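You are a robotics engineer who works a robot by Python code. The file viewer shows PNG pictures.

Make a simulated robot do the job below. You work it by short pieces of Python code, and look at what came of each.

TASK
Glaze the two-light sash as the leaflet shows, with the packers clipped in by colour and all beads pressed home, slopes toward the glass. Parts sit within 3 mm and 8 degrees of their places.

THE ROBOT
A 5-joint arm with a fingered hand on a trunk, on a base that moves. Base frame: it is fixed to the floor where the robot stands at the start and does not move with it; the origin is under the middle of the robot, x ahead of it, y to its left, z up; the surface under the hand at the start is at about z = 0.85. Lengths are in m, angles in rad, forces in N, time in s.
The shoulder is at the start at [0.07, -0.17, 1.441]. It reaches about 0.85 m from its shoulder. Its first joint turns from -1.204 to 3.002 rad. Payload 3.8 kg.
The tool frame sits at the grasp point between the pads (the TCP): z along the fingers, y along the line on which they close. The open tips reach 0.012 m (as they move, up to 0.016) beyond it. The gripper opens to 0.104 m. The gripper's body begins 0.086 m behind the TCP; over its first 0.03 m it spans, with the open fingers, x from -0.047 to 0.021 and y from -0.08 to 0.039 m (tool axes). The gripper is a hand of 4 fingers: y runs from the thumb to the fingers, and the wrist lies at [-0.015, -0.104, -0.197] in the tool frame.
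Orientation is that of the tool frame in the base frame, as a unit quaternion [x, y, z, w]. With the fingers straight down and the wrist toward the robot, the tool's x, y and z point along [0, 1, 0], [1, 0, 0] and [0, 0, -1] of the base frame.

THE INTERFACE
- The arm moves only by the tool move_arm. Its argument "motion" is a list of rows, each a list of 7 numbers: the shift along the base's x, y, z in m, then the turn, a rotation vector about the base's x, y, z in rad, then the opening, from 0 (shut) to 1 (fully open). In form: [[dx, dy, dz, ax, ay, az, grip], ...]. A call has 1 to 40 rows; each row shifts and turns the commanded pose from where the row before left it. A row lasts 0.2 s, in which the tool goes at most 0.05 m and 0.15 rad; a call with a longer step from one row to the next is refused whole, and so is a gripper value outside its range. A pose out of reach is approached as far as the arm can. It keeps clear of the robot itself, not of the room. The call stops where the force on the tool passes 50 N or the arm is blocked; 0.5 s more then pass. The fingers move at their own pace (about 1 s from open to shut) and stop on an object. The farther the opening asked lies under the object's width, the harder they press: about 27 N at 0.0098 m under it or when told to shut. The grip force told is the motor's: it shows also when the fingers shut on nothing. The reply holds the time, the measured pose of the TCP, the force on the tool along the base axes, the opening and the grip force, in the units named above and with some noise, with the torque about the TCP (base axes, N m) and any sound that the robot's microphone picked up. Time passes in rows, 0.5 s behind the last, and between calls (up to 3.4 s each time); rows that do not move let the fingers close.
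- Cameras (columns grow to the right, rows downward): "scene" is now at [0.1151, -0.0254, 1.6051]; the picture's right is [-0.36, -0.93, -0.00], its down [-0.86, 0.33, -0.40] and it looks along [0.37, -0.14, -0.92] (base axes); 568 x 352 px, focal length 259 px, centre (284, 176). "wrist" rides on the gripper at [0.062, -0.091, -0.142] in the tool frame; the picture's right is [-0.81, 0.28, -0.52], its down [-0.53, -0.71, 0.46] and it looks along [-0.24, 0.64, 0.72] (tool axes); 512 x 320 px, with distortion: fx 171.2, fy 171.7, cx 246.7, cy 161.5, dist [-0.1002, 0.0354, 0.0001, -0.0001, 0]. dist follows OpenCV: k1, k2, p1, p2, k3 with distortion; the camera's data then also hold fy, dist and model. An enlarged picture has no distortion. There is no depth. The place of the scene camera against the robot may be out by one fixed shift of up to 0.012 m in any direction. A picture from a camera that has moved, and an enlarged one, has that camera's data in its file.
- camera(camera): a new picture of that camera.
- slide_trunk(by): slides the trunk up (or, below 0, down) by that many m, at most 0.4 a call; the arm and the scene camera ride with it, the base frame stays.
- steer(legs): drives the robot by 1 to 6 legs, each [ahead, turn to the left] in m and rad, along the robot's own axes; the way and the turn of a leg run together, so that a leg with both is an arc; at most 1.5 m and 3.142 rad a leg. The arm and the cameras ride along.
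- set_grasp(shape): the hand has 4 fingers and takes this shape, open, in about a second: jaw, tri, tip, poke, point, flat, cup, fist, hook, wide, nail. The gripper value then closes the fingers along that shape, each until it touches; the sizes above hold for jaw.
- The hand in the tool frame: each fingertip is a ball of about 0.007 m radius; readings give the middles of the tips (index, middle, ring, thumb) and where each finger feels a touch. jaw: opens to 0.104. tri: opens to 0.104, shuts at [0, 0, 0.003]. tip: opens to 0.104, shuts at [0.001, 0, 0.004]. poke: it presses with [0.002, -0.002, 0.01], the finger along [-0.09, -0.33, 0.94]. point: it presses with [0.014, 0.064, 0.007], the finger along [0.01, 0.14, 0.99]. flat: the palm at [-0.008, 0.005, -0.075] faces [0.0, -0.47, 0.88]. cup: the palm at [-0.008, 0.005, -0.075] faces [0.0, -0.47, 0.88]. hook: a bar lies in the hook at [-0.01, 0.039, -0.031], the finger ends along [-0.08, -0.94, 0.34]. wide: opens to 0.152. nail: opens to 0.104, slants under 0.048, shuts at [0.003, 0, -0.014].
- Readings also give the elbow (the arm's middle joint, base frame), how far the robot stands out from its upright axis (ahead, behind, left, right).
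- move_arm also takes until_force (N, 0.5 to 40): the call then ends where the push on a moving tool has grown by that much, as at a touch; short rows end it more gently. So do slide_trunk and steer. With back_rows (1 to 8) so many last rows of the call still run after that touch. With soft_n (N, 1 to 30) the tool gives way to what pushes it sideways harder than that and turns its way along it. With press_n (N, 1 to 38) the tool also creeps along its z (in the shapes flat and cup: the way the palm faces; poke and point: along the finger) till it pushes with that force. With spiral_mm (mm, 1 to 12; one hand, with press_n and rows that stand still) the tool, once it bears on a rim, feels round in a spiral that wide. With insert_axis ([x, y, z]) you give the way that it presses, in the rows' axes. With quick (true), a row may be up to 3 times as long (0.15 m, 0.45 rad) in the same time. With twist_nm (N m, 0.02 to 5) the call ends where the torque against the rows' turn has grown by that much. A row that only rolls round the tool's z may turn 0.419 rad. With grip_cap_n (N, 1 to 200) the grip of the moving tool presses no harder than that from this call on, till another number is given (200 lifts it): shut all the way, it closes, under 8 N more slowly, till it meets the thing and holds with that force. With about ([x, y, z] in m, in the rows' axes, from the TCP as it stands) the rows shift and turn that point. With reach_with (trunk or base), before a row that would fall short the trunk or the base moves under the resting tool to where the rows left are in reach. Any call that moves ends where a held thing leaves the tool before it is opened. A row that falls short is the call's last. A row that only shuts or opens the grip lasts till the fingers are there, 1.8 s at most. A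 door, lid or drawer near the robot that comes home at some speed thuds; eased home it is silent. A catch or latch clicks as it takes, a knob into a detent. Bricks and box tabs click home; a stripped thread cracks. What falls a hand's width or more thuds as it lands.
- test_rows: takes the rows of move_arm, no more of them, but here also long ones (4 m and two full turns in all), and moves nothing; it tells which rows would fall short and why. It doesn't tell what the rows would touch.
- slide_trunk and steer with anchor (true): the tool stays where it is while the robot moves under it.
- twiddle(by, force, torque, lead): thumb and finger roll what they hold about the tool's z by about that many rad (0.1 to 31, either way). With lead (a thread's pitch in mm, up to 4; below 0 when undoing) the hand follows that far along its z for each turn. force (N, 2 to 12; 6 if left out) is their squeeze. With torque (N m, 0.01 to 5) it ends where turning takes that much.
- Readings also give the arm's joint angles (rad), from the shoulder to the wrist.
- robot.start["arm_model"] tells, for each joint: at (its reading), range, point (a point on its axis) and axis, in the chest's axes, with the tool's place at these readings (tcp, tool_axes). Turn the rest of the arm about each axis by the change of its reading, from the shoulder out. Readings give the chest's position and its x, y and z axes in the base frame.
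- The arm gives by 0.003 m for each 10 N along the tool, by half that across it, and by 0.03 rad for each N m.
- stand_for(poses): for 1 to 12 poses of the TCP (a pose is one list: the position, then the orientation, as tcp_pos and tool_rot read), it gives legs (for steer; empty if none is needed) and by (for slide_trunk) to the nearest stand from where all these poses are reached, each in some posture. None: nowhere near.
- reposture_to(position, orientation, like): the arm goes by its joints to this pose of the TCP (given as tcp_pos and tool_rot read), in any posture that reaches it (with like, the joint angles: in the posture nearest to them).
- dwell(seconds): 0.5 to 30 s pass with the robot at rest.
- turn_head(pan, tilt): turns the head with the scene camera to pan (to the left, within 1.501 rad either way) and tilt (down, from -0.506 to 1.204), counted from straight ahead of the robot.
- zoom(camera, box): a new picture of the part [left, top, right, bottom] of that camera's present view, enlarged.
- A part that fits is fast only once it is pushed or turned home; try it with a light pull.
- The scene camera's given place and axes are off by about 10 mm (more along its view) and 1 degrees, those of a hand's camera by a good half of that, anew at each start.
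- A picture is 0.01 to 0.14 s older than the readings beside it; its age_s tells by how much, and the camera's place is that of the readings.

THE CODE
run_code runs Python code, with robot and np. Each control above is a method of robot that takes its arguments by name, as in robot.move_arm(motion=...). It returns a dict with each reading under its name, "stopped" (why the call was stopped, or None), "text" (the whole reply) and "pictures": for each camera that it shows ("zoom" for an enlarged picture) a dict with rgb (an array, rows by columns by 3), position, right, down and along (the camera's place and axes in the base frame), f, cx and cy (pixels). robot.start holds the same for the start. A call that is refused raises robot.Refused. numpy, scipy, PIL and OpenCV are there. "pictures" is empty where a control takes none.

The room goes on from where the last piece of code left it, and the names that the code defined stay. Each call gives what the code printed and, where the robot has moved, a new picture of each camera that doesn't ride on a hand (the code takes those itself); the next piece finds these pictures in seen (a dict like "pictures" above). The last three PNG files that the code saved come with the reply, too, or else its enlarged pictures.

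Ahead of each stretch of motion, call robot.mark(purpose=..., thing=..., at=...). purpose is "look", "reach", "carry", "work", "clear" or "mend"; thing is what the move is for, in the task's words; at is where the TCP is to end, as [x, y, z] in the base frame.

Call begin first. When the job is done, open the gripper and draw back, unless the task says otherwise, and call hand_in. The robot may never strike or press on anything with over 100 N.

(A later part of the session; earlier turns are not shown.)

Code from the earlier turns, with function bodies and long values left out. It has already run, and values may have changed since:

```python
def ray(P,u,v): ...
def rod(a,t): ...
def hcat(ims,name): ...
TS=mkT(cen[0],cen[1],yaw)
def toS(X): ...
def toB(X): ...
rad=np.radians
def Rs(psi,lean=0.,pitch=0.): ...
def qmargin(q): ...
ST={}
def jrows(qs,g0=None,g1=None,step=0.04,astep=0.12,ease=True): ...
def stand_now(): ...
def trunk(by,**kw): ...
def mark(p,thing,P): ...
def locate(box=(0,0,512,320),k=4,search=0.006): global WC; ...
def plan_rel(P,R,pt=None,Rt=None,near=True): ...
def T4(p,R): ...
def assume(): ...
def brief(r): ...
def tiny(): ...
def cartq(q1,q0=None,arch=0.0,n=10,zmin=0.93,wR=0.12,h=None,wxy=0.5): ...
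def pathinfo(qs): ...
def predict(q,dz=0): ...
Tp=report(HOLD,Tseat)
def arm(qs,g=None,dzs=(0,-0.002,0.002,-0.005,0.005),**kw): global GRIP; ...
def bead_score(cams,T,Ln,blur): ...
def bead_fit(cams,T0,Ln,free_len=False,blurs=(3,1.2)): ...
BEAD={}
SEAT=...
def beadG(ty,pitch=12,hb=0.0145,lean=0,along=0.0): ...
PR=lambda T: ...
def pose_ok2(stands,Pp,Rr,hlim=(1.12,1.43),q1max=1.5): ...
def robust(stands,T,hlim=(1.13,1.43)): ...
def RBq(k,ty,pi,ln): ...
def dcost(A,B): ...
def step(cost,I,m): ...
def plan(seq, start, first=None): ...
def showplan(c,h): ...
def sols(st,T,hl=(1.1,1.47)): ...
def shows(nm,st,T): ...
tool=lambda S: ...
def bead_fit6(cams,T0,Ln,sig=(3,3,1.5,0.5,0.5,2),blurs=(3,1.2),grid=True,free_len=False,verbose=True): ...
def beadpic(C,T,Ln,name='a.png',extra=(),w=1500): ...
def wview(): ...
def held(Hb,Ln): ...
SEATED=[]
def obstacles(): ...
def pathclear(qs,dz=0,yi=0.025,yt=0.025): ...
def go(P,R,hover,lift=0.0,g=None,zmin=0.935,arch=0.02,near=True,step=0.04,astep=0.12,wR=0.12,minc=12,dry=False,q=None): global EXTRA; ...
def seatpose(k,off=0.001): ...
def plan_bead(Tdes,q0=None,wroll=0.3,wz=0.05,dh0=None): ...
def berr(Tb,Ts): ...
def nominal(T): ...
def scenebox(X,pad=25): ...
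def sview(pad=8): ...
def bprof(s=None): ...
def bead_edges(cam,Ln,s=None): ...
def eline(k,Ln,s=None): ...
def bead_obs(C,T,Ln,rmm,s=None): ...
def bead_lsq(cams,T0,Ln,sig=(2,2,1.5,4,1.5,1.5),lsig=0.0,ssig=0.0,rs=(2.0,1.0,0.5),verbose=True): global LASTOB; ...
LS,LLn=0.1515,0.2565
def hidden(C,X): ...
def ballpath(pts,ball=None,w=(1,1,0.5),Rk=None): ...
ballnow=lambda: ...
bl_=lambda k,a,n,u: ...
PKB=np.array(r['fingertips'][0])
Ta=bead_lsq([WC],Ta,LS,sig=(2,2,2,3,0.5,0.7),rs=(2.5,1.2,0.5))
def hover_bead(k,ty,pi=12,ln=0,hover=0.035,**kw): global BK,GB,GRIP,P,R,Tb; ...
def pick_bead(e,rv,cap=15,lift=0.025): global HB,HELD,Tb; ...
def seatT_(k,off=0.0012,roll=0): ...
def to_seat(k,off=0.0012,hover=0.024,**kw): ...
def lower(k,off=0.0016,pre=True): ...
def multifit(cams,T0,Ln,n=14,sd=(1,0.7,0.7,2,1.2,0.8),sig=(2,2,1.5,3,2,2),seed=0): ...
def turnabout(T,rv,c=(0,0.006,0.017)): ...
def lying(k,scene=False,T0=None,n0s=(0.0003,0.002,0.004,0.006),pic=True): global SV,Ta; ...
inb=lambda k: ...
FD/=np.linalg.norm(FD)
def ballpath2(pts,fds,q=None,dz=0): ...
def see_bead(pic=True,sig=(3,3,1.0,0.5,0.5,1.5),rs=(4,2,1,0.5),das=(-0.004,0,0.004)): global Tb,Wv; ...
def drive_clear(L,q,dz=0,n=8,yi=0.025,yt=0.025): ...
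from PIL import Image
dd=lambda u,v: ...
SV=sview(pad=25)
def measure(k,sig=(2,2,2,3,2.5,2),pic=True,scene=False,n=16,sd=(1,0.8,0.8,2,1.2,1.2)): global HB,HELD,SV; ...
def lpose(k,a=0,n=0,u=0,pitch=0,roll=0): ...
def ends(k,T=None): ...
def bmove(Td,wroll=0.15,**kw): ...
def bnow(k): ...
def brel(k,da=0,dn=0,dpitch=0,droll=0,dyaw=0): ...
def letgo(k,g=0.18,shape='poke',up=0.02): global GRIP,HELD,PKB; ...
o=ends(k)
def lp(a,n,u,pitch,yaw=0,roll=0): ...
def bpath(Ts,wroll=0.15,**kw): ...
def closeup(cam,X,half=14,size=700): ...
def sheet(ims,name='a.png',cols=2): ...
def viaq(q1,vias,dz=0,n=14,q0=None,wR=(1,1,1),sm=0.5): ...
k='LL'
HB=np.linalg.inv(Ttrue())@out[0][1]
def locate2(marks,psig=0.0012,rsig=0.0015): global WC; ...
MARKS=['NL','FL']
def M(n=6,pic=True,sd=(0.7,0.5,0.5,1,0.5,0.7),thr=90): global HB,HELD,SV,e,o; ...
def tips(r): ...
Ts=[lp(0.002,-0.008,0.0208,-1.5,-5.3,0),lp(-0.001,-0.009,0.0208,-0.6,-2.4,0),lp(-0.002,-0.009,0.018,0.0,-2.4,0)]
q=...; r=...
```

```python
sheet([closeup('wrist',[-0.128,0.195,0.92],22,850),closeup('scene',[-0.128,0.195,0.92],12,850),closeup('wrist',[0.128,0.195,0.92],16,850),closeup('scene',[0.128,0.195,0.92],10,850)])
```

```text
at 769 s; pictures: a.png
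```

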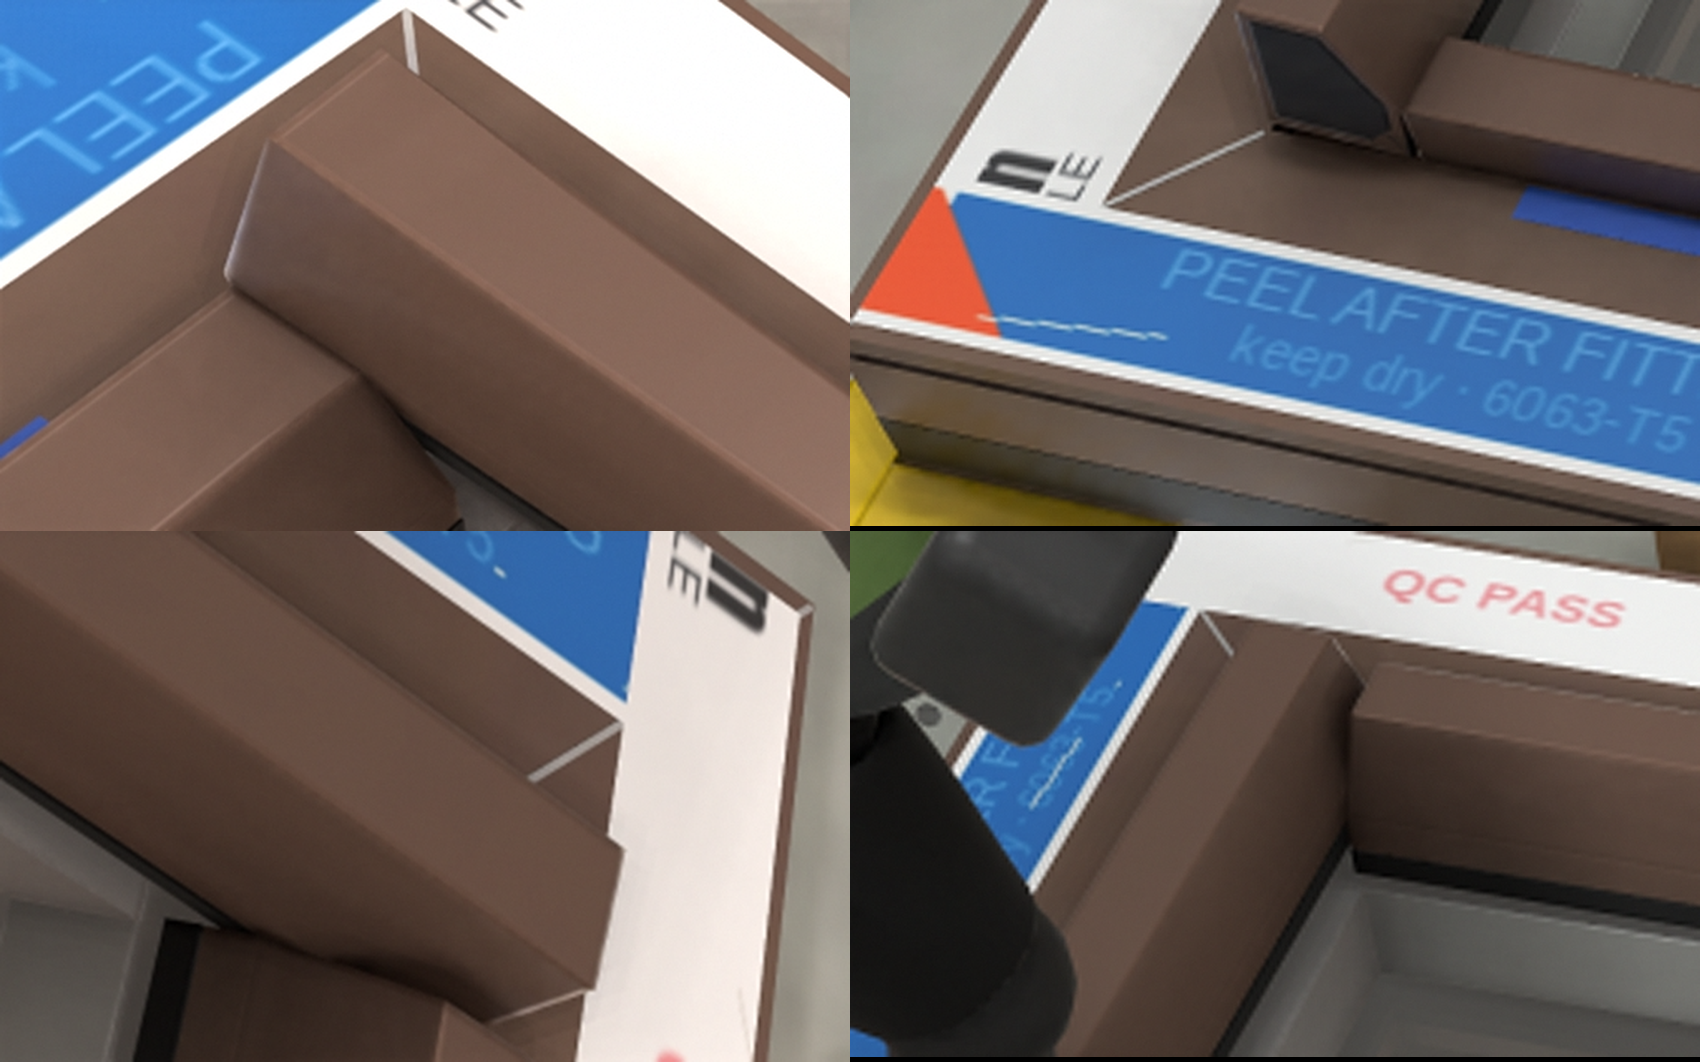

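```python
q,dh=plan_bead(brel(k,da=0.0014,dpitch=-1.0),wroll=1,wz=1); r=arm([q],step=0.002,until_force=5); M(8,False,thr=110); tips(r)
if o['near'][0]>-0.4 or o['near'][2]<12.5:
    r=trunk(-0.005,until_force=6); M(8,thr=110); tips(r)
else: M(3)
```

```text
plan: err mm [-0. -0.] deg [-0.6 -0.4  0. ] dh 0.0003 s 0.9
t 769.5 [0.0017 0.197  0.9386] F [-1.0, 2.2, -1.0] w 0.0067 ff 15 h 1.2773
true TCP [0.0022 0.1983 0.9376] n 40 118 med 0.51 fix [ 0.8 -0.6 -1.2] [ 0.1  0.1 -0.7]
scene fix n 131 med 0.05, fix mm [ 0.4  1.6 -0.4] mrad [ 0.5 -0.5 -0.3] sd [0.8 1.3 1.3]
  scores [155, 154, 154, 153]
  bead vs seat: along -1.1, off wall 0.5, up 10.6 mm; roll -3.1 pitch -2.67 yaw 0.18
  ends (toward far, off wall, up): near [ 1.2  1.  16.5] far [ 0.9 -0.1  4.6] roll -3.1
  di 0.8 touches on the bead [[9.6, -0.2, 16.6], [-6.4, -0.1, 16.6], [-0.8, 10.2, 19.6]]
t 770.6 [0.0002 0.1988 0.9358] F [-0.5, 4.0, 0.9] w 0.0074 ff 15 h 1.2756
true TCP [0.0021 0.1982 0.934 ] n 39 110 med 0.33 fix [ 0.2 -1.1  0.6] [6.4 1.8 2.3]
scene fix n 128 med 0.05, fix mm [ 0.3  1.6 -0.3] mrad [ 0.5 -0.6 -0.3] sd [0.8 1.3 1.3]
  scores [161, 160, 159, 155]
  bead vs seat: along -1.3, off wall 0.5, up 6.8 mm; roll -2.6 pitch -1.04 yaw 0.19
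  ends (toward far, off wall, up): near [1.3 1.  9.1] far [1.2 0.1 4.5] roll -2.6
  di 0.8 touches on the bead [[8.7, -0.6, 17.5], [-8.6, 0.1, 16.1], [-0.7, 10.6, 20.6]]
at 771 s; pictures: scene, a.png
```

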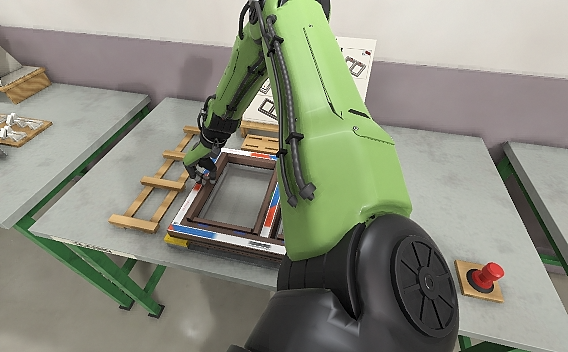

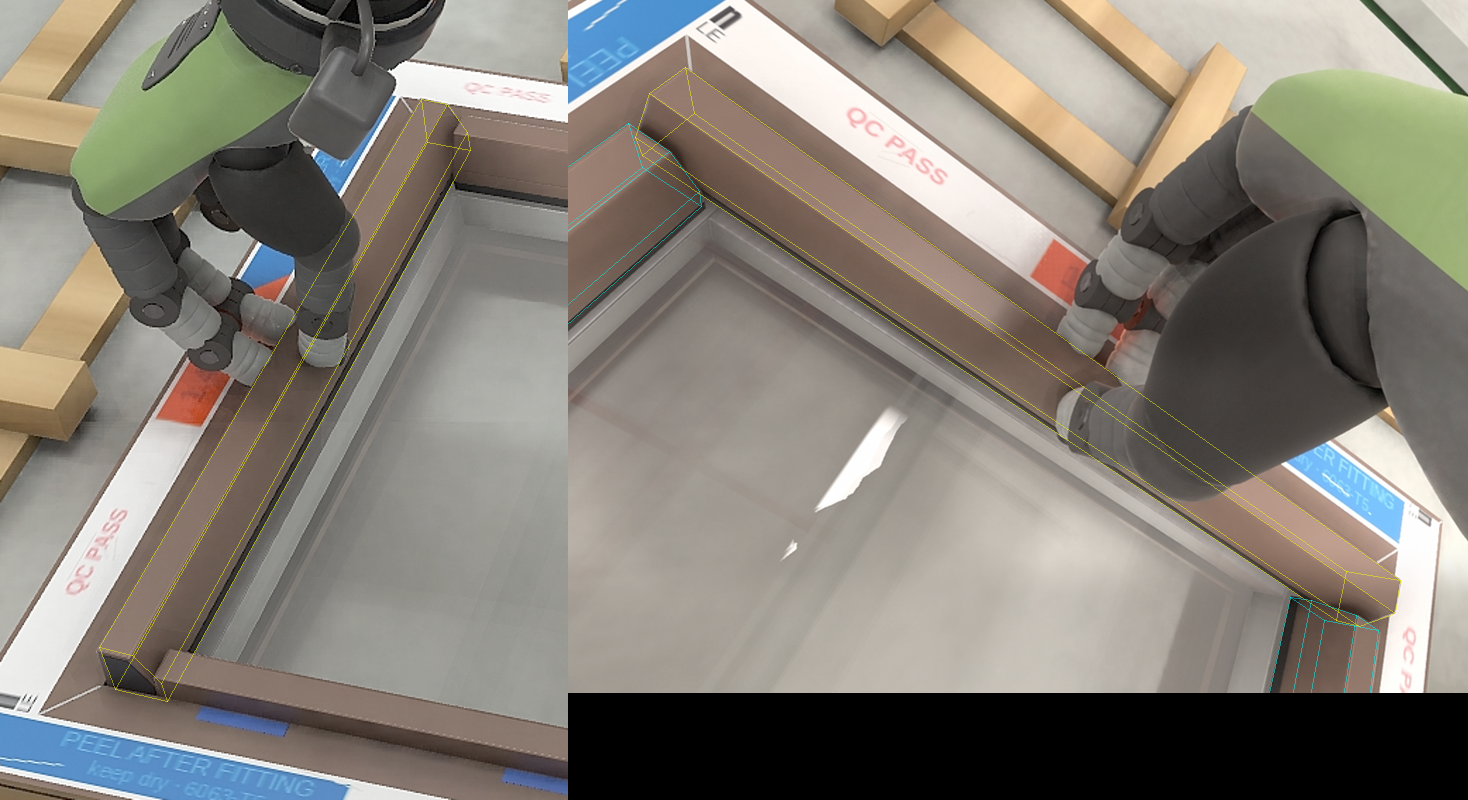

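```python
def lying(k,scene=True,T0=None,n0s=(0.0003,0.002,0.004,0.006),pic=True):
    global Ta,SV
    Ln=LS if k[0] in 'NF' else LLn; locate2(MARKS); cams=[WC]
    if scene: SV=sview(); cams.append(SV)
    out=[]
    for n0 in (n0s if T0 is None else (0,)):
      for da in (-0.0007,0.0007):
        T=bead_lsq(cams,(SEAT[k]@T4([0,n0,0.0003],np.eye(3)) if T0 is None else T0)@T4([da,0,0],np.eye(3)),Ln,sig=(2,3,1.5,1.5,0.6,1.2),rs=(2.5,1.5,0.8,0.5),verbose=False); out.append((float(np.sum(np.exp(-(LASTOB[1]/0.00015)**2))),T))
    print('  scores',[round(o[0]) for o in out]); Ta=max(out,key=lambda o:o[0])[1]
    if pic: hcat([beadpic(SV,Ta,Ln,None,w=800),beadpic(WC,Ta,Ln,None,w=900)],'a.png')
    return berr(Ta,SEAT[k])
e=letgo(k,up=0.022)
```

```text
t 771.9 [0.0023 0.1959 0.9326] F [0.3, 0.3, -0.9] w 0.0194 ff 0 h 1.2732
  tips [0.0086, 0.0158, 0.0037] [0.0, -0.0168, 0.0027]
t 772.9 [0.0014 0.1976 0.9546] F [-1.0, 0.0, -0.8] w 0.0201 ff 0 h 1.2943
t 774.5 [0.0012 0.1975 0.955 ] F [-0.4, -0.8, -0.2] w 0.0000 ff 0 h 1.2943
true TCP [0.003  0.1975 0.954 ] n 44 125 med 0.38 fix [ 0.5  0.  -0.3] [4.  0.6 1.3]
scene fix n 139 med 0.03, fix mm [ 0.5  1.4 -0.1] mrad [ 0.6 -0.3 -0.4] sd [0.8 1.3 1.2]
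  scores [153, 152, 153, 152]
  bead vs seat: along -0.9, off wall 1.3, up -0.5 mm; roll 6.0 pitch -0.03 yaw 0.07
  ends (toward far, off wall, up): near [ 0.9  1.5 -0.4] far [ 0.9  1.2 -0.6] roll 6.0
[-0.9  5.  45.7] [-0.13  0.45 -0.88]
at 774 s; pictures: scene, a.png
```

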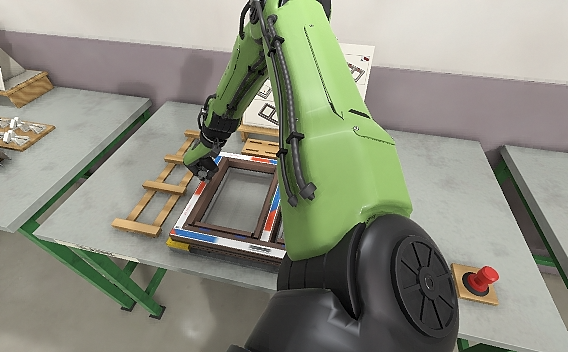

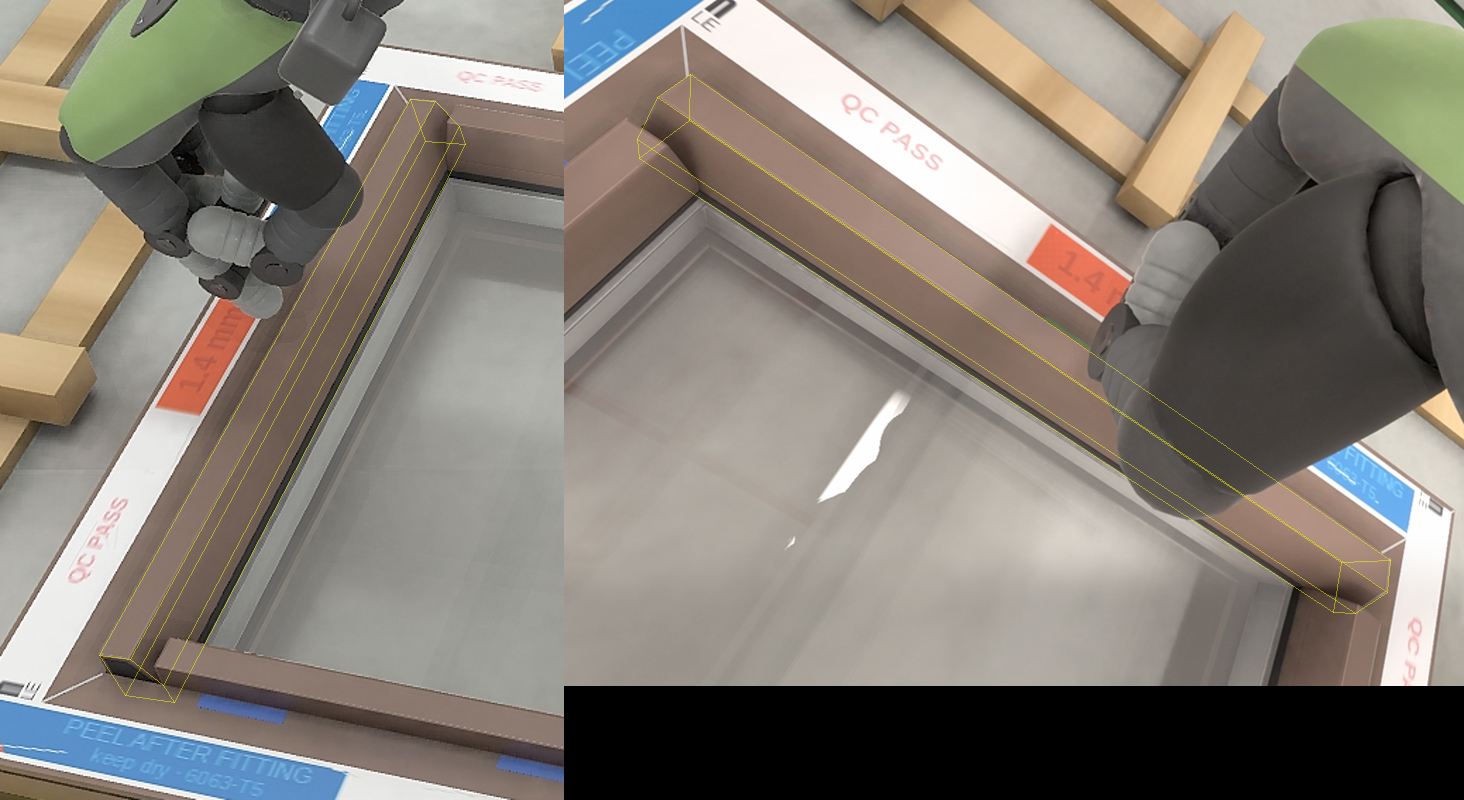

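```python
f0=ST['Rt']@FD; f1=np.array([0,0,-1.])*0.5+0.5*f0
qs=ballpath2([bl_(k,0,0.0075,0.040)],[f1]); tiny()
```

```text
fd [ 0.05 -0.3  -0.95] [-0.93  2.15  1.84 -0.37  2.17] s 0.5 turn 25
at 774 s; pictures: a.png
```

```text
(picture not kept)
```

```python
R=rod(SEAT[k][:3,0],rad(-12))@ST['Rt']; print(np.round(SEAT[k][:3,:3].T@R@FD,2)); P=bl_(k,0,0.0072,0.038)-R@PKB
q,dh=plan_rel(P,R); print(np.round(q,2),dh,qmargin(q)); mark('work','long bead',P-[0,0,0.011])
assert qmargin(q)>0.06 and dh<0
r=arm([q],step=0.012); assume(); trunk(0.039-inb(k)[2]/1000); locate2(MARKS); b=inb(k); print(b)
if 5<b[1]<9:
    r=trunk(-0.022,until_force=20); print(r.get('heard'),r['touch']); e=lying(k,n0s=(0,0.001)); ends(k,Ta); print(inb(k))
else: tiny()
```

```text
[-0.13  0.26 -0.96]
[-0.79  2.03  1.71  0.08  1.77] -0.03455091311121539 0.3602606304216355
t 775.8 [0.0007 0.1943 0.9815] F [0.9, 0.6, -0.4] w 0.0000 ff 0 h 1.2962
t 776.8 [0.0004 0.1928 0.9481] F [-0.3, 0.6, 0.5] w 0.0000 ff 0 h 1.2605
true TCP [0.002  0.1948 0.9473] n 48 113 med 0.35 fix [-0.6 -0.2  0.3] [8.2 1.6 2.5]
[ 0.2  7.  39.2]
t 778.8 [0.0028 0.2007 0.9366] F [0.9, -0.8, 4.7] w 0.0000 ff 0 h 1.2407 the force on the tool changed by as much as was asked; the c snap
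snap [[0.0055, 0.002, 0.01], None, None, None]
true TCP [0.0042 0.2003 0.9365] n 46 98 med 0.51 fix [ 0.1 -1.2 -0.2] [ 9.4 -2.1 -0.1]
scene fix n 173 med 0.03, fix mm [ 0.4  1.4 -0. ] mrad [ 0.6 -0.2 -0.4] sd [0.7 1.2 1.1]
  scores [114, 114, 115, 125]
  bead vs seat: along -0.0, off wall 0.5, up 0.2 mm; roll 1.6 pitch 0.01 yaw 0.00
  ends (toward far, off wall, up): near [0.  0.5 0.2] far [0.  0.5 0.2] roll 1.6
[-2.1  1.4 28.4]
at 779 s; pictures: scene, a.png
```

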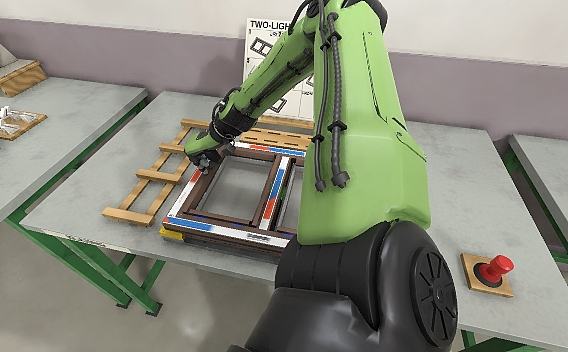

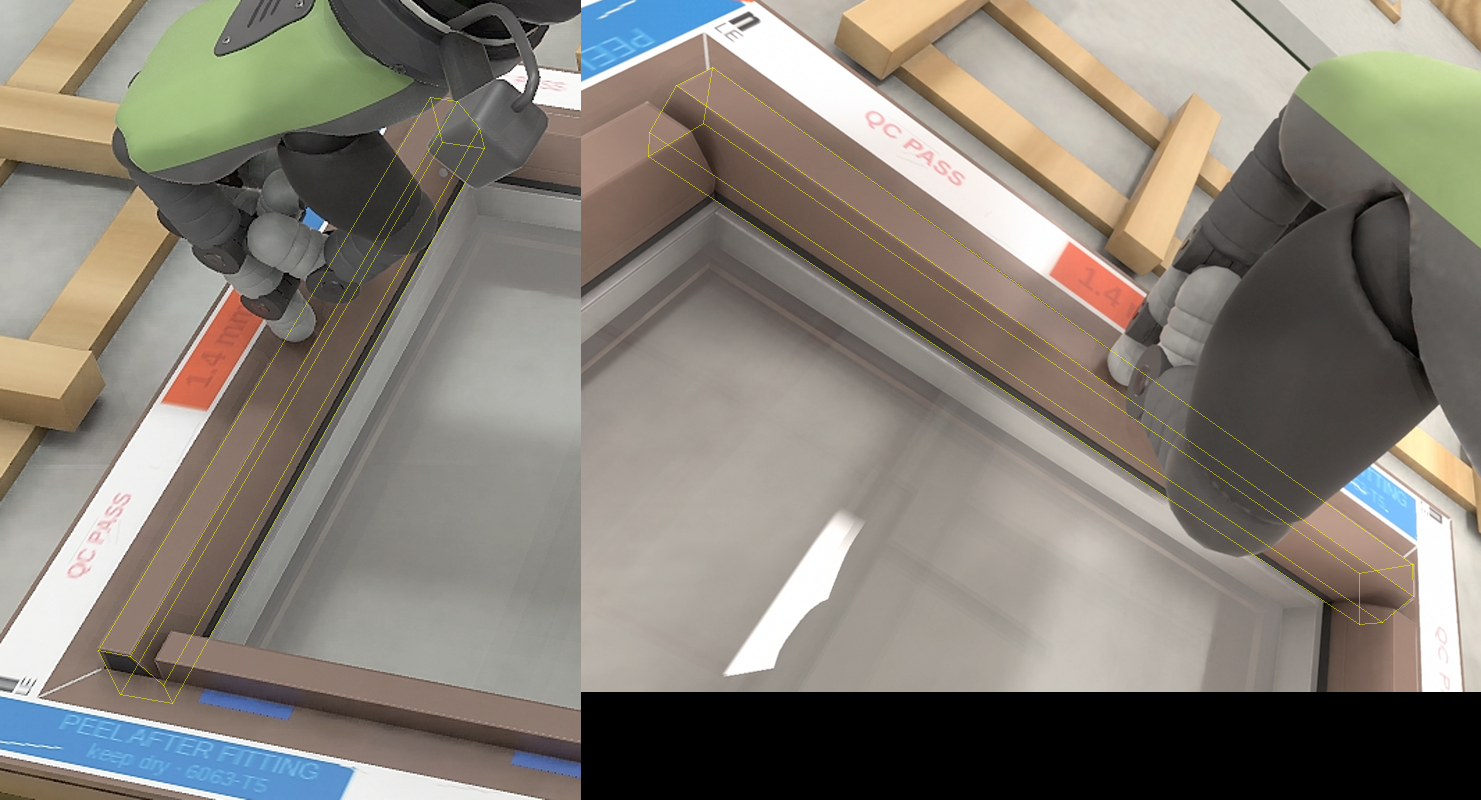

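```python
SEATED.append('LL'); ST['fix']=np.zeros(6); assume(); s=stand_now(); print(s)
def gapG(pitch=-2,lean=-8,nb=-0.0115,hb=0.016):
    Rg=Rs(-90,lean,pitch); return T4(np.array([0,nb,hb])-Rg@[0,0.059,0.0035],Rg)
for ln in (-4,-8,-12):
  for a in (75,78,81,84):
    st=(s[0],s[1],rad(a)); print(ln,a); shows('   gap',st,BEAD['L1'][0]@gapG(lean=ln)); shows('   pinch',st,BEAD['L1s'][0]@beadG('F',8,lean=ln)); shows('   RL',st,SEAT['RL']@beadG('F',8,lean=ln))
print(np.round((BEAD['L1'][0]@gapG())[:3,3],4),np.round((BEAD['L1s'][0]@beadG('F',8,lean=-8))[:3,3],4))
tiny()
```

```text
(np.float64(-0.5346188454512865), np.float64(-0.18081119943520113), np.float64(1.3067951760157883))
-4 75
   gap ['h 1.368 m 0.16 s 1.1 [-0.96  1.05  0.61  1.09  0.8 ]']
   pinch ['h 1.381 m 0.06 s 0.9 [-1.1   1.12  0.82  0.83  0.86]']
   RL ['h 1.410 m 0.09 s 0.6 [-1.06  1.56  1.72 -0.09  1.3 ]']
-4 78
   gap ['h 1.368 m 0.06 s 1.3 [-0.94  1.    0.51  1.15  0.79]']
   pinch ['h 1.384 m 0.07 s 1.0 [-1.08  1.07  0.74  0.88  0.85]']
   RL ['h 1.425 m 0.09 s 0.5 [-1.07  1.47  1.68 -0.07  1.26]']
-4 81
   gap ['h 1.366 m -0.05 s 1.4 [-0.92  0.95  0.4   1.23  0.78]']
   pinch ['h 1.386 m 0.08 s 1.1 [-1.07  1.01  0.66  0.93  0.84]']
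   RL ['h 1.440 m 0.09 s 0.5 [-1.06  1.39  1.63 -0.05  1.22]']
-4 84
   gap ['h 1.358 m -0.18 s 1.7 [-0.9   0.91  0.27  1.32  0.79]']
   pinch ['h 1.386 m 0.10 s 1.2 [-1.05  0.96  0.57  0.99  0.83]']
   RL ['h 1.454 m 0.09 s 0.5 [-1.06  1.3   1.58 -0.02  1.18]']
-8 75
   gap ['h 1.386 m 0.16 s 1.1 [-0.92  1.01  0.61  1.03  0.71]']
   pinch ['h 1.399 m 0.10 s 0.9 [-1.05  1.08  0.83  0.75  0.78]']
   RL ['h 1.411 m 0.10 s 0.6 [-1.05  1.53  1.77 -0.2   1.24]']
-8 78
   gap ['h 1.388 m 0.06 s 1.2 [-0.9   0.96  0.51  1.1   0.71]']
   pinch ['h 1.403 m 0.12 s 0.9 [-1.04  1.02  0.75  0.8   0.77]']
   RL ['h 1.427 m 0.11 s 0.6 [-1.05  1.44  1.73 -0.17  1.19]']
-8 81
   gap ['h 1.386 m -0.06 s 1.4 [-0.87  0.91  0.39  1.17  0.7 ]']
   pinch ['h 1.406 m 0.13 s 1.0 [-1.02  0.97  0.66  0.85  0.76]']
   RL ['h 1.443 m 0.11 s 0.6 [-1.04  1.35  1.67 -0.15  1.14]']
-8 84
   gap []
   pinch ['h 1.407 m 0.12 s 1.1 [-1.    0.91  0.57  0.92  0.75]']
   RL ['h 1.459 m 0.12 s 0.6 [-1.03  1.26  1.62 -0.12  1.1 ]']
-12 75
   gap ['h 1.404 m 0.15 s 1.1 [-0.87  0.96  0.6   0.98  0.63]']
   pinch ['h 1.417 m 0.15 s 0.8 [-1.    1.03  0.83  0.68  0.69]']
   RL ['h 1.410 m 0.13 s 0.7 [-1.02  1.49  1.82 -0.3   1.16]']
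-12 78
   gap ['h 1.406 m 0.04 s 1.2 [-0.84  0.92  0.49  1.05  0.62]']
   pinch ['h 1.422 m 0.17 s 0.9 [-0.98  0.97  0.74  0.74  0.68]']
   RL ['h 1.428 m 0.13 s 0.7 [-1.02  1.39  1.77 -0.28  1.11]']
-12 81
   gap ['h 1.404 m -0.10 s 1.3 [-0.82  0.87  0.35  1.14  0.62]']
   pinch ['h 1.426 m 0.19 s 1.0 [-0.96  0.92  0.64  0.8   0.67]']
   RL ['h 1.446 m 0.15 s 0.7 [-1.01  1.29  1.71 -0.25  1.05]']
-12 84
   gap []
   pinch ['h 1.428 m 0.08 s 1.1 [-0.93  0.87  0.53  0.87  0.66]']
   RL ['h 1.465 m 0.16 s 0.7 [-0.99  1.2   1.64 -0.21  1.  ]']
[ 0.1007 -0.3168  0.8674] [ 0.1005 -0.3213  0.8693]
at 779 s; pictures: a.png
```

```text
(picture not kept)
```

```python
BK='L1'; GB=gapG(lean=-10); Tb,Ln=BEAD[BK]; P,R=PR(Tb@GB); q_,dh=plan_rel(P,R,near=False); up=dh+0.08; print(q_,ST['cp'][2]+up)
qs=cartq(q_,arch=0.03,zmin=0.96,h=ST['cp'][2]+up,n=12)
for q in qs: p_,R_=predict(q,up); print(np.round(p_,3),np.round(R_[:,2],2),np.round(q,2))
print(pathinfo(qs),pathclear(qs,up,0.059,0.06)); tiny()
```

```text
[-0.9007  0.9853  0.6219  0.9917  0.6709] 1.47651410645007
[0.019 0.169 1.149] [ 0.03  0.07 -1.  ] [-0.81  1.95  1.61  0.25  1.56]
[0.033 0.134 1.127] [ 0.04  0.07 -1.  ] [-0.85  1.87  1.52  0.42  1.35]
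[0.047 0.096 1.105] [ 0.04  0.07 -1.  ] [-0.9   1.81  1.43  0.56  1.18]
[0.06  0.054 1.085] [ 0.04  0.07 -1.  ] [-0.95  1.76  1.34  0.68  1.03]
[0.072 0.009 1.065] [ 0.05  0.06 -1.  ] [-1.01  1.7   1.26  0.77  0.9 ]
[ 0.082 -0.038  1.047] [ 0.06  0.06 -1.  ] [-1.06  1.63  1.19  0.84  0.8 ]
[ 0.09  -0.086  1.03 ] [ 0.07  0.06 -1.  ] [-1.09  1.54  1.13  0.88  0.73]
[ 0.095 -0.135  1.014] [ 0.09  0.05 -0.99] [-1.1   1.44  1.07  0.9   0.67]
[ 0.099 -0.183  0.998] [ 0.11  0.05 -0.99] [-1.09  1.33  1.    0.91  0.65]
[ 0.101 -0.229  0.982] [ 0.13  0.05 -0.99] [-1.05  1.21  0.91  0.93  0.64]
[ 0.101 -0.273  0.965] [ 0.15  0.05 -0.99] [-0.98  1.09  0.78  0.96  0.65]
[ 0.101 -0.317  0.948] [ 0.17  0.04 -0.98] [-0.9   0.99  0.62  0.99  0.67]
rows 17, lowest 0.699, highest TCP 0.937, most tilt 10 deg {}
at 779 s; pictures: a.png
```

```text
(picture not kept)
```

```python
mark('clear','long bead',ST['pt']+[0,0,up]); trunk(up)
mark('reach','long bead',P); brief(robot.set_grasp(shape='tri')); GRIP=1.0
r=arm(qs,g=1.0,step=0.04,astep=0.12); print(r['fingertips']); locate((0,0,512,320)); e,rv=see_bead(sig=(3,3,0.5,0.5,0.3,1.5),das=(-0.004,-0.002,0,0.002,0.004))
FT=np.array(r['fingertips']); print(np.round(ST['pt']+FT@ST['Rt'].T,4))
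sheet([Image.open('a.png').resize((1000,int(1000*Image.open('a.png').size[1]/Image.open('a.png').size[0])))],'b.png',1)
```

```text
t 782.2 [0.0041 0.1972 1.1704] F [1.0, 0.2, 0.2] w 0.0000 ff 0 h 1.4778
t 783.1 [0.0038 0.1973 1.1706] F [-0.3, -0.2, 0.1] w 0.0953 ff 0 h 1.4776
t 787.2 [ 0.0992 -0.317   0.9485] F [-0.7, 0.8, 0.7] w 0.0982 ff 0 h 1.4773
[[0.0078, 0.0541, 0.0032], [-0.009, 0.059, 0.0043], [-0.0249, -0.0063, -0.0555], [-0.0001, -0.059, 0.0021]]
true TCP [ 0.1002 -0.3155  0.947 ] n 105 med 0.05, fix mm [0.1 0.1 0.5] mrad [-0.2 -0.6 -1.1] sd [0.6 0.6 0.6]
  scores [88, 89, 90, 89, 76]
  bead [ 0.1007 -0.2693  0.8501] n-yaw -89.9
  hand err (along, across, up) [ 0.3 -0.8 79.3] deg [-0.2 -0.4  0.2]
[[ 0.0925 -0.2614  0.9443]
 [ 0.1092 -0.2564  0.9462]
 [ 0.1156 -0.3235  1.0057]
 [ 0.1012 -0.3744  0.9431]]
at 787 s; pictures: scene, a.png, b.png
```

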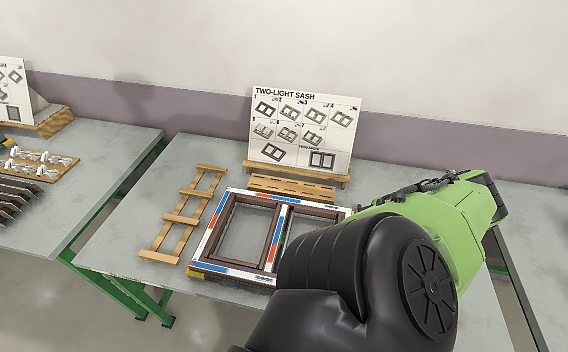

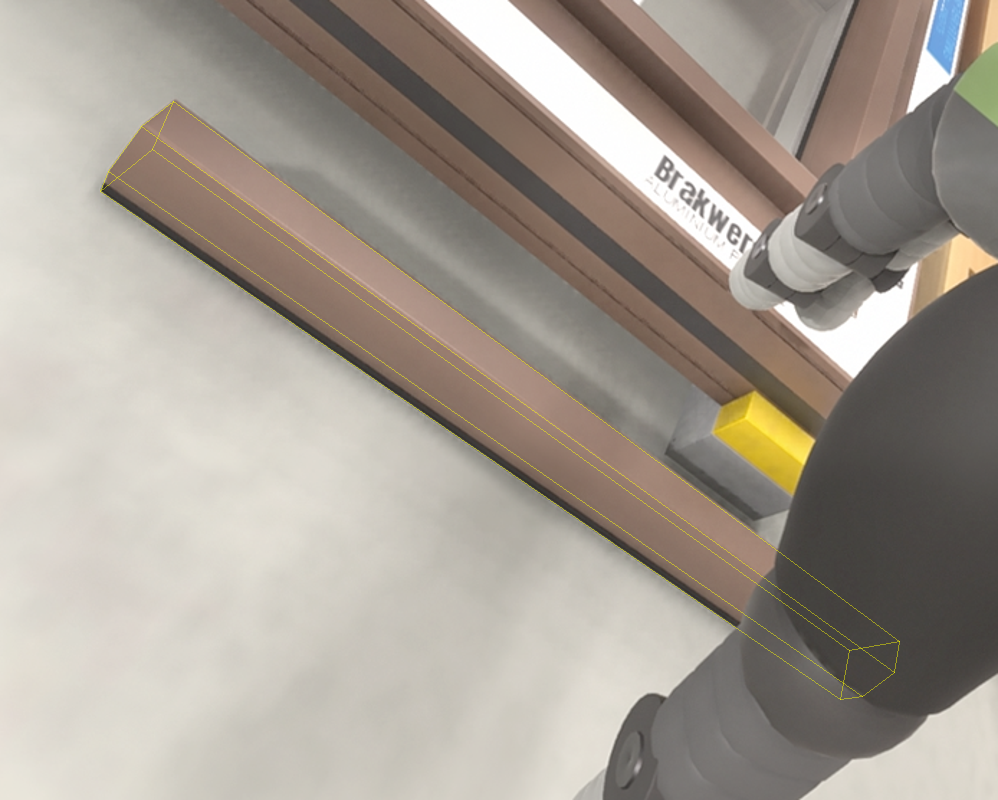

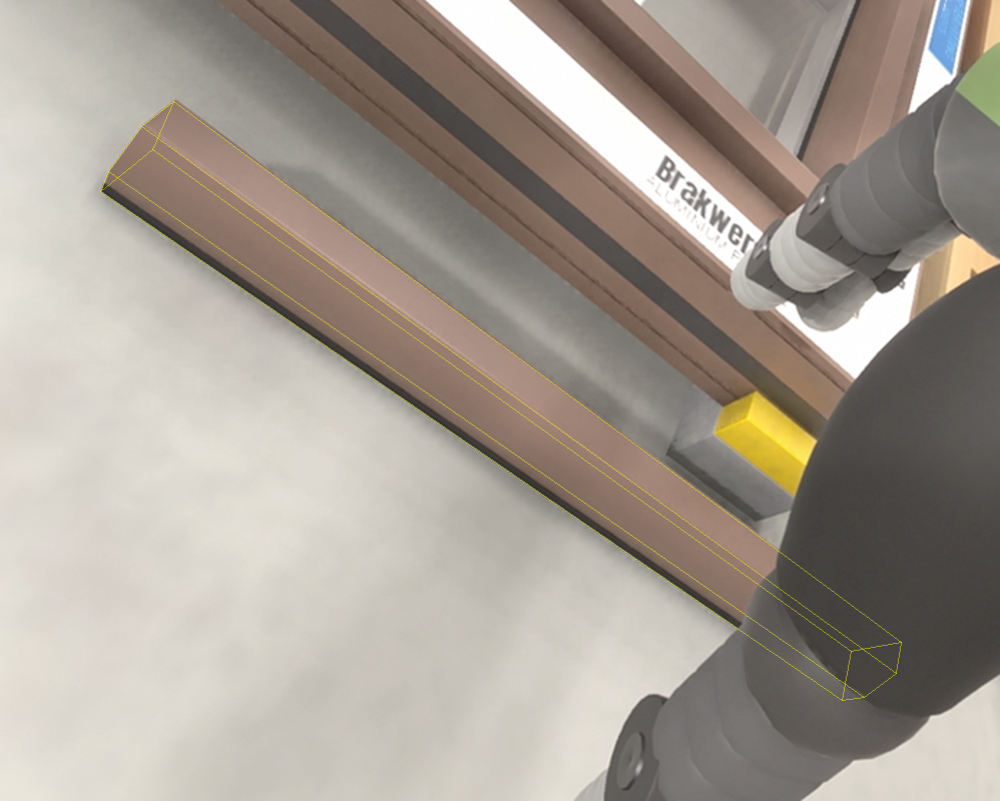

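```python
from PIL import ImageDraw
def drawS(C,segs,box=None,w=1400,name='a.png',cols=None):
    im=Image.fromarray(np.asarray(C['rgb']).astype(np.uint8)); 
    def pj(X):
        v=toB(np.array(X,float))-np.array(C['position']); return np.array([C['cx']+C['f']*(v@C['right'])/(v@C['along']),C['cy']+C['f']*(v@C['down'])/(v@C['along'])])
    U=np.array([pj(a) for s_ in segs for a in s_]); lo=U.min(0)-60; hi=U.max(0)+60; sc=min(w/(hi-lo)[0],1000/(hi-lo)[1])
    im=im.crop((*lo.astype(int),*hi.astype(int))).resize(((hi.astype(int)-lo.astype(int))*sc).astype(int),Image.LANCZOS); d=ImageDraw.Draw(im)
    for i,(a,b) in enumerate(segs): d.line([tuple((pj(a)-lo.astype(int)+0.5)*sc),tuple((pj(b)-lo.astype(int)+0.5)*sc)],fill=cols[i] if cols else (0,255,255),width=1)
    im.save(name); return lambda u,v,z=None,y=None:(lambda O,D:O+D*((z-O[2])/D[2] if z is not None else (y-O[1])/D[1]))(toS(C['position']),TS[:3,:3].T@ray(C,*(np.array([u,v])/sc+lo.astype(int)-0.5)))
segs=[([0.03,-0.2385,z],[0.164,-0.2385,z]) for z in (0.918,0.866,0.85)]+[([x,-0.2385,0.85],[x,-0.269,0.85]) for x in (0.06,0.08,0.1,0.12,0.14)]
bpk=drawS(WC,segs)
```

```text
at 787 s; pictures: a.png
```

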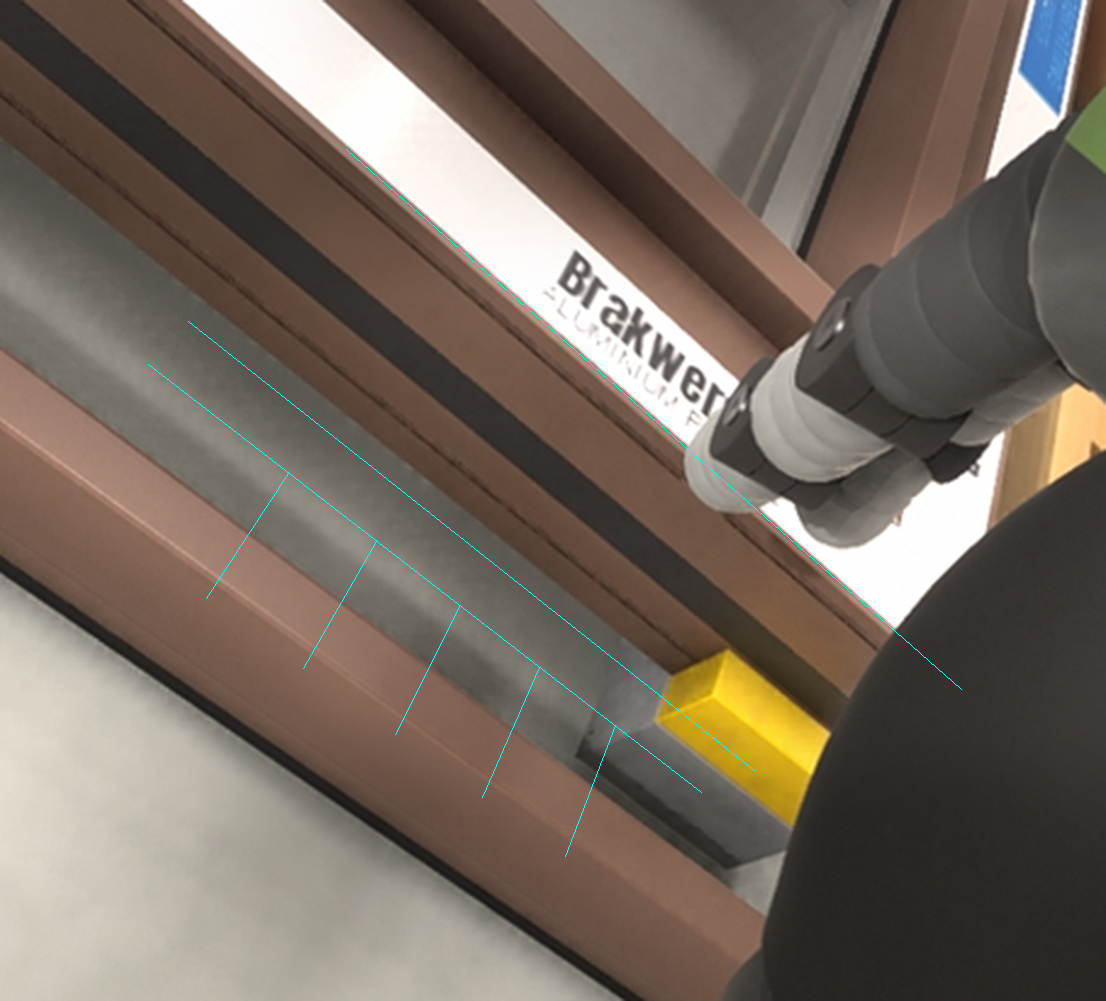

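```python
def gapG(pitch=-2,lean=-10,nb=-0.0112,hb=0.016,yf=0.054):
    Rg=Rs(-90,lean,pitch); return T4(np.array([0,nb,hb])-Rg@[0,yf,0.0035],Rg)
GB=gapG(); P,R=PR(Tb@GB); q,dh=plan_rel(P,R); print(np.round(P,4),dh)
r=arm([q],g=0.9,step=0.001); print(r['fingertips']); locate((0,0,512,320)); e,rv=see_bead(sig=(2,2,0.5,0.5,0.3,1),das=(-0.002,0,0.002))
FT=np.array(r['fingertips']); print(np.round(ST['pt']+FT@ST['Rt'].T,4))
```

```text
[ 0.1005 -0.3121  0.8679] -0.07562529608379376
t 788.9 [ 0.0994 -0.3145  0.945 ] F [-0.6, 0.1, -0.7] w 0.0939 ff 0 h 1.4773
[[0.0079, 0.0531, 0.0035], [-0.0089, 0.0537, 0.0038], [-0.0241, -0.0071, -0.0557], [-0.0001, -0.0544, 0.0029]]
true TCP [ 0.1005 -0.3133  0.9443] n 103 med 0.05, fix mm [-0.3  1.  -0.4] mrad [-2.1 -0.2 -0.8] sd [0.6 0.8 0.9]
  scores [87, 88, 88]
  bead [ 0.1006 -0.2695  0.8501] n-yaw -90.0
  hand err (along, across, up) [-0.2  1.8 76.2] deg [-0.3  0.1  0.2]
[[ 0.0927 -0.2601  0.9411]
 [ 0.1093 -0.2594  0.9438]
 [ 0.1145 -0.322   1.0031]
 [ 0.1017 -0.3676  0.9398]]
at 789 s; pictures: scene, a.png
```

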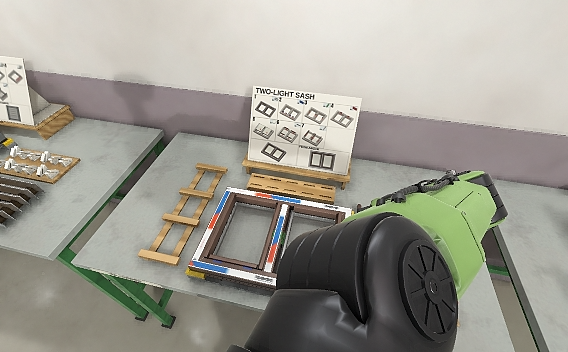

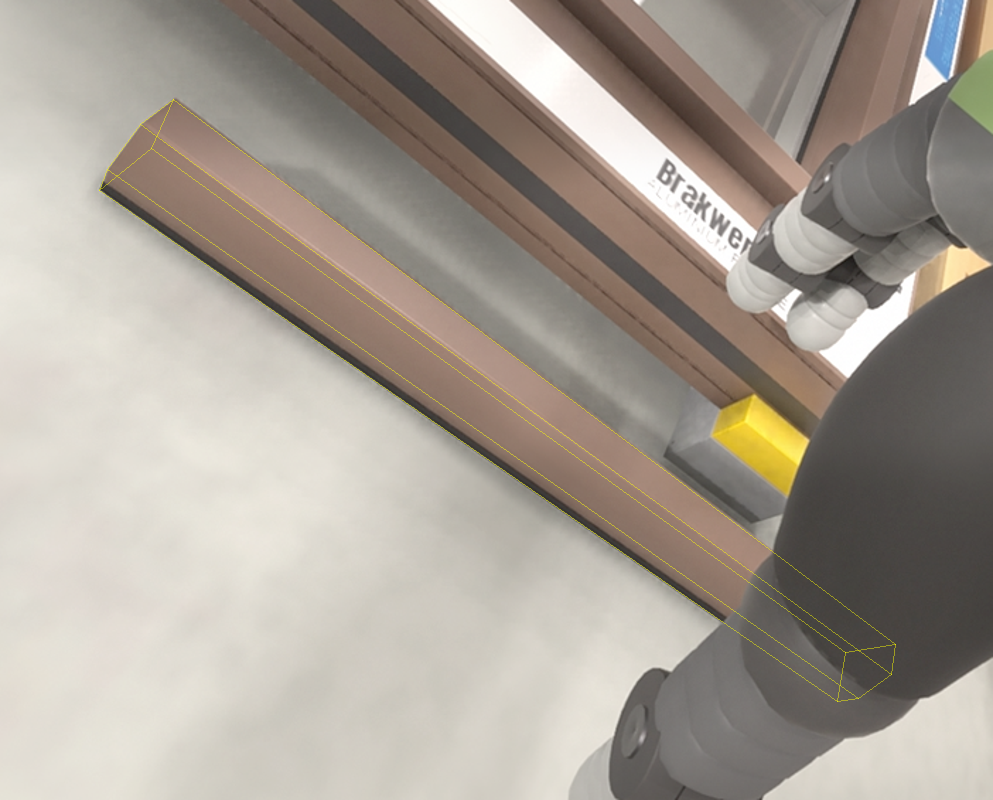

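```python
r=trunk(-e[2],until_force=3); print(r['touch'],r['fingertips']); e,rv=see_bead(sig=(2,2,0.5,0.5,0.3,1),das=(-0.002,0,0.002))
FT=np.array(r['fingertips']); print(np.round(ST['pt']+FT@ST['Rt'].T,4))
# how the pinch pose is reached from here
Tp=Tb@T4([0,0.047,0],np.eye(3))@beadG('F',8,lean=-10); q,dh=plan_rel(*PR(Tp)); print(np.round(Tp[:3,3],4),np.round(q,2),dh,np.round(ST['q'],2))
```

```text
t 794.2 [ 0.0986 -0.3157  0.8684] F [0.7, 0.5, 0.4] w 0.0939 ff 0 h 1.4008
Traceback (most recent call last):
  File "code348", line 1, in <module>
    r=trunk(-e[2],until_force=3); print(r['touch'],r['fingertips']); e,rv=see_bead(sig=(2,2,0.5,0.5,0.3,1),das=(-0.002,0,0.002))
                                        ~^^^^^^^^^
KeyError: 'touch'
at 794 s; pictures: scene
```

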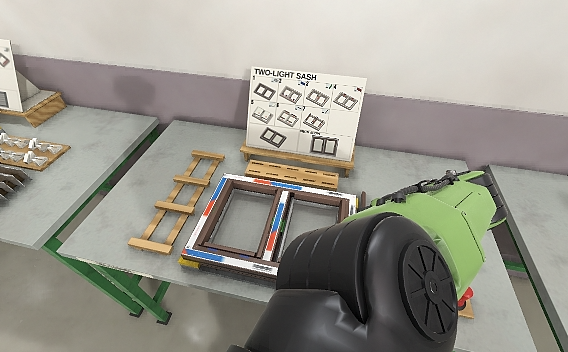

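```python
e,rv=see_bead(sig=(1,1,0.3,0.5,0.3,0.5),rs=(2,1,0.5),das=(-0.001,0,0.001))
FT=np.array(r['fingertips']); print(np.round(ST['pt']+FT@ST['Rt'].T,4))
for d in (0.04,0.047,0.055,0.065):
    Tp=Tb@T4([0,d,0],np.eye(3))@beadG('F',8,lean=-10); q,dh=plan_rel(*PR(Tp)); print(d,np.round(Tp[:3,3],4),np.round(q,2),round(dh,4))
print(np.round(ST['q'],2))
```

```text
scores [74, 72, 63]
  bead [ 0.1014 -0.2694  0.8499] n-yaw -89.5
  hand err (along, across, up) [ 0.8  0.9 -0.7] deg [-0.5  0.6 -0.3]
[[ 0.0931 -0.2599  0.8642]
 [ 0.1097 -0.2592  0.8669]
 [ 0.1148 -0.3218  0.9263]
 [ 0.102  -0.3673  0.8629]]
0.04 [ 0.1013 -0.3142  0.8698] [-1.05  1.07  0.88  0.68  0.75] 0.0086
0.047 [ 0.1014 -0.3212  0.8699] [-1.05  1.07  0.85  0.7   0.75] 0.0076
0.055 [ 0.1015 -0.3292  0.87  ] [-1.05  1.06  0.83  0.73  0.74] 0.0061
0.065 [ 0.1016 -0.3392  0.8701] [-1.05  1.05  0.8   0.76  0.73] 0.0039
[-0.9   0.98  0.64  0.98  0.66]
at 794 s; pictures: a.png
```

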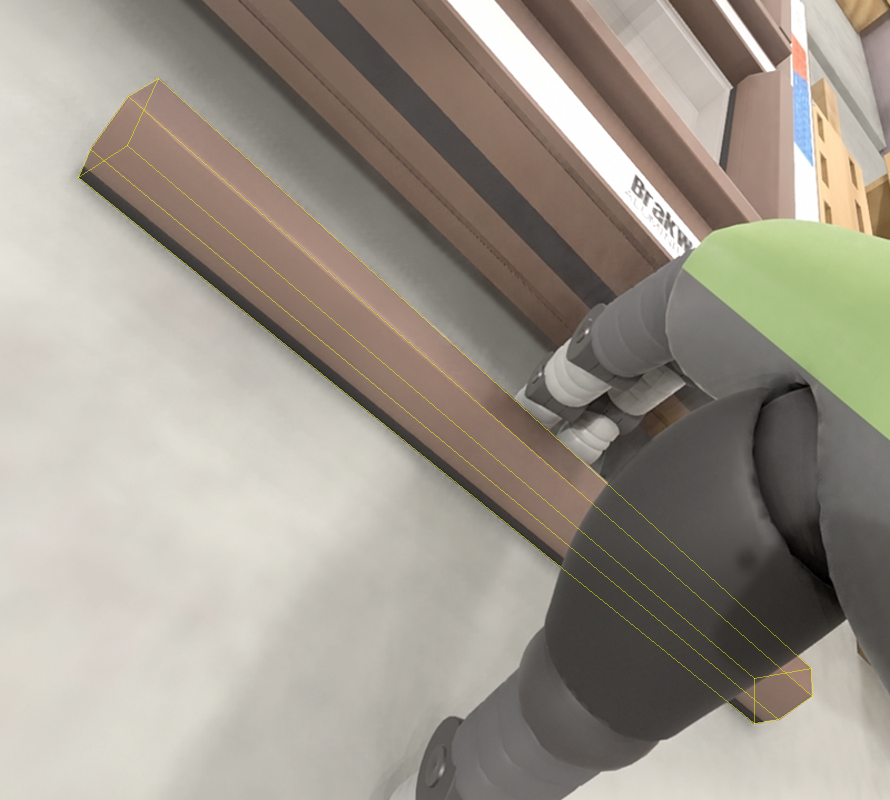

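```python
best=min(((abs(plan_rel(*PR(Tb@T4([0,0.047,0],np.eye(3))@beadG('F',8,hb=0.015,lean=ln)))[1]),ln) for ln in np.arange(-10,-6,0.25))); ln=best[1]; print(best)
GB=beadG('F',8,hb=0.015,lean=ln); Tp=Tb@T4([0,0.047,0],np.eye(3)); P,R=PR(Tp@GB); q,dh=plan_rel(P,R)
rows,QQ=jrows([ST['q'],q],step=0.01,astep=0.022,ease=False); rows=np.array(rows); n=len(rows); rows[:,6]=np.linspace(0.9,0.25,n+1)[1:]
for qq,g in zip(QQ[1:],rows[:,6]): p_,R_=predict(qq); y=0.0075+0.052*g; print(np.round(p_+R_@[0.008,y,0.0035],4),np.round(p_+R_@[0,-y,0.003],4))
t=robot.test_rows(motion=rows.tolist()); print(t.get('would fall short'))
assert not t.get('would fall short')
mark('work','long bead',P); r=brief(robot.move_arm(motion=rows.tolist()+[[0,0,0,0,0,0,0.25]])); GRIP=0.25; print(r.get('touch'),r['fingertips'])
assume(); FT=np.array(r['fingertips']); yb=(ST['pt']+FT@ST['Rt'].T)[:2,1].mean()-0.007; Tb=Tb@T4([0,Tb[1,3]-yb,0],np.eye(3))
e,rv=see_bead(sig=(2,3,0.3,0.5,0.3,3),das=(-0.002,0,0.002))
```

```text
(np.float64(0.0003871986406218664), np.float64(-8.25))
[ 0.0941 -0.2636  0.8636] [ 0.1027 -0.3646  0.8645]
[ 0.095  -0.2684  0.8631] [ 0.1033 -0.3619  0.8659]
[ 0.0956 -0.2732  0.8627] [ 0.1037 -0.3592  0.8672]
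[ 0.096  -0.278   0.8625] [ 0.1039 -0.3564  0.8682]
[ 0.0962 -0.2828  0.8623] [ 0.1039 -0.3535  0.869 ]
[ 0.0961 -0.2875  0.8622] [ 0.1037 -0.3507  0.8696]
[ 0.0958 -0.2922  0.8622] [ 0.1033 -0.3478  0.8701]
[ 0.0952 -0.2969  0.8623] [ 0.1027 -0.3449  0.8703]
[ 0.0944 -0.3016  0.8625] [ 0.1018 -0.342   0.8703]
None
t 796.7 [ 0.1014 -0.3242  0.8712] F [-0.1, -0.4, -0.9] w 0.0247 ff 0 h 1.4021
[[0.0079, 0.0093, 0.0027], [-0.0085, 0.0085, 0.0018], None, [0.001, -0.0023, 0.0027]] [[0.0073, 0.0149, 0.0019], [-0.0089, 0.0145, 0.0008], [-0.0243, -0.0063, -0.0585], [0.0015, -0.0094, 0.0004]]
  scores [73, 74, 73]
  bead [ 0.1009 -0.3144  0.8501] n-yaw -91.8
  hand err (along, across, up) [0.2 2.6 0.5] deg [-0.7  0.7  2.2]
at 797 s; pictures: scene, a.png
```

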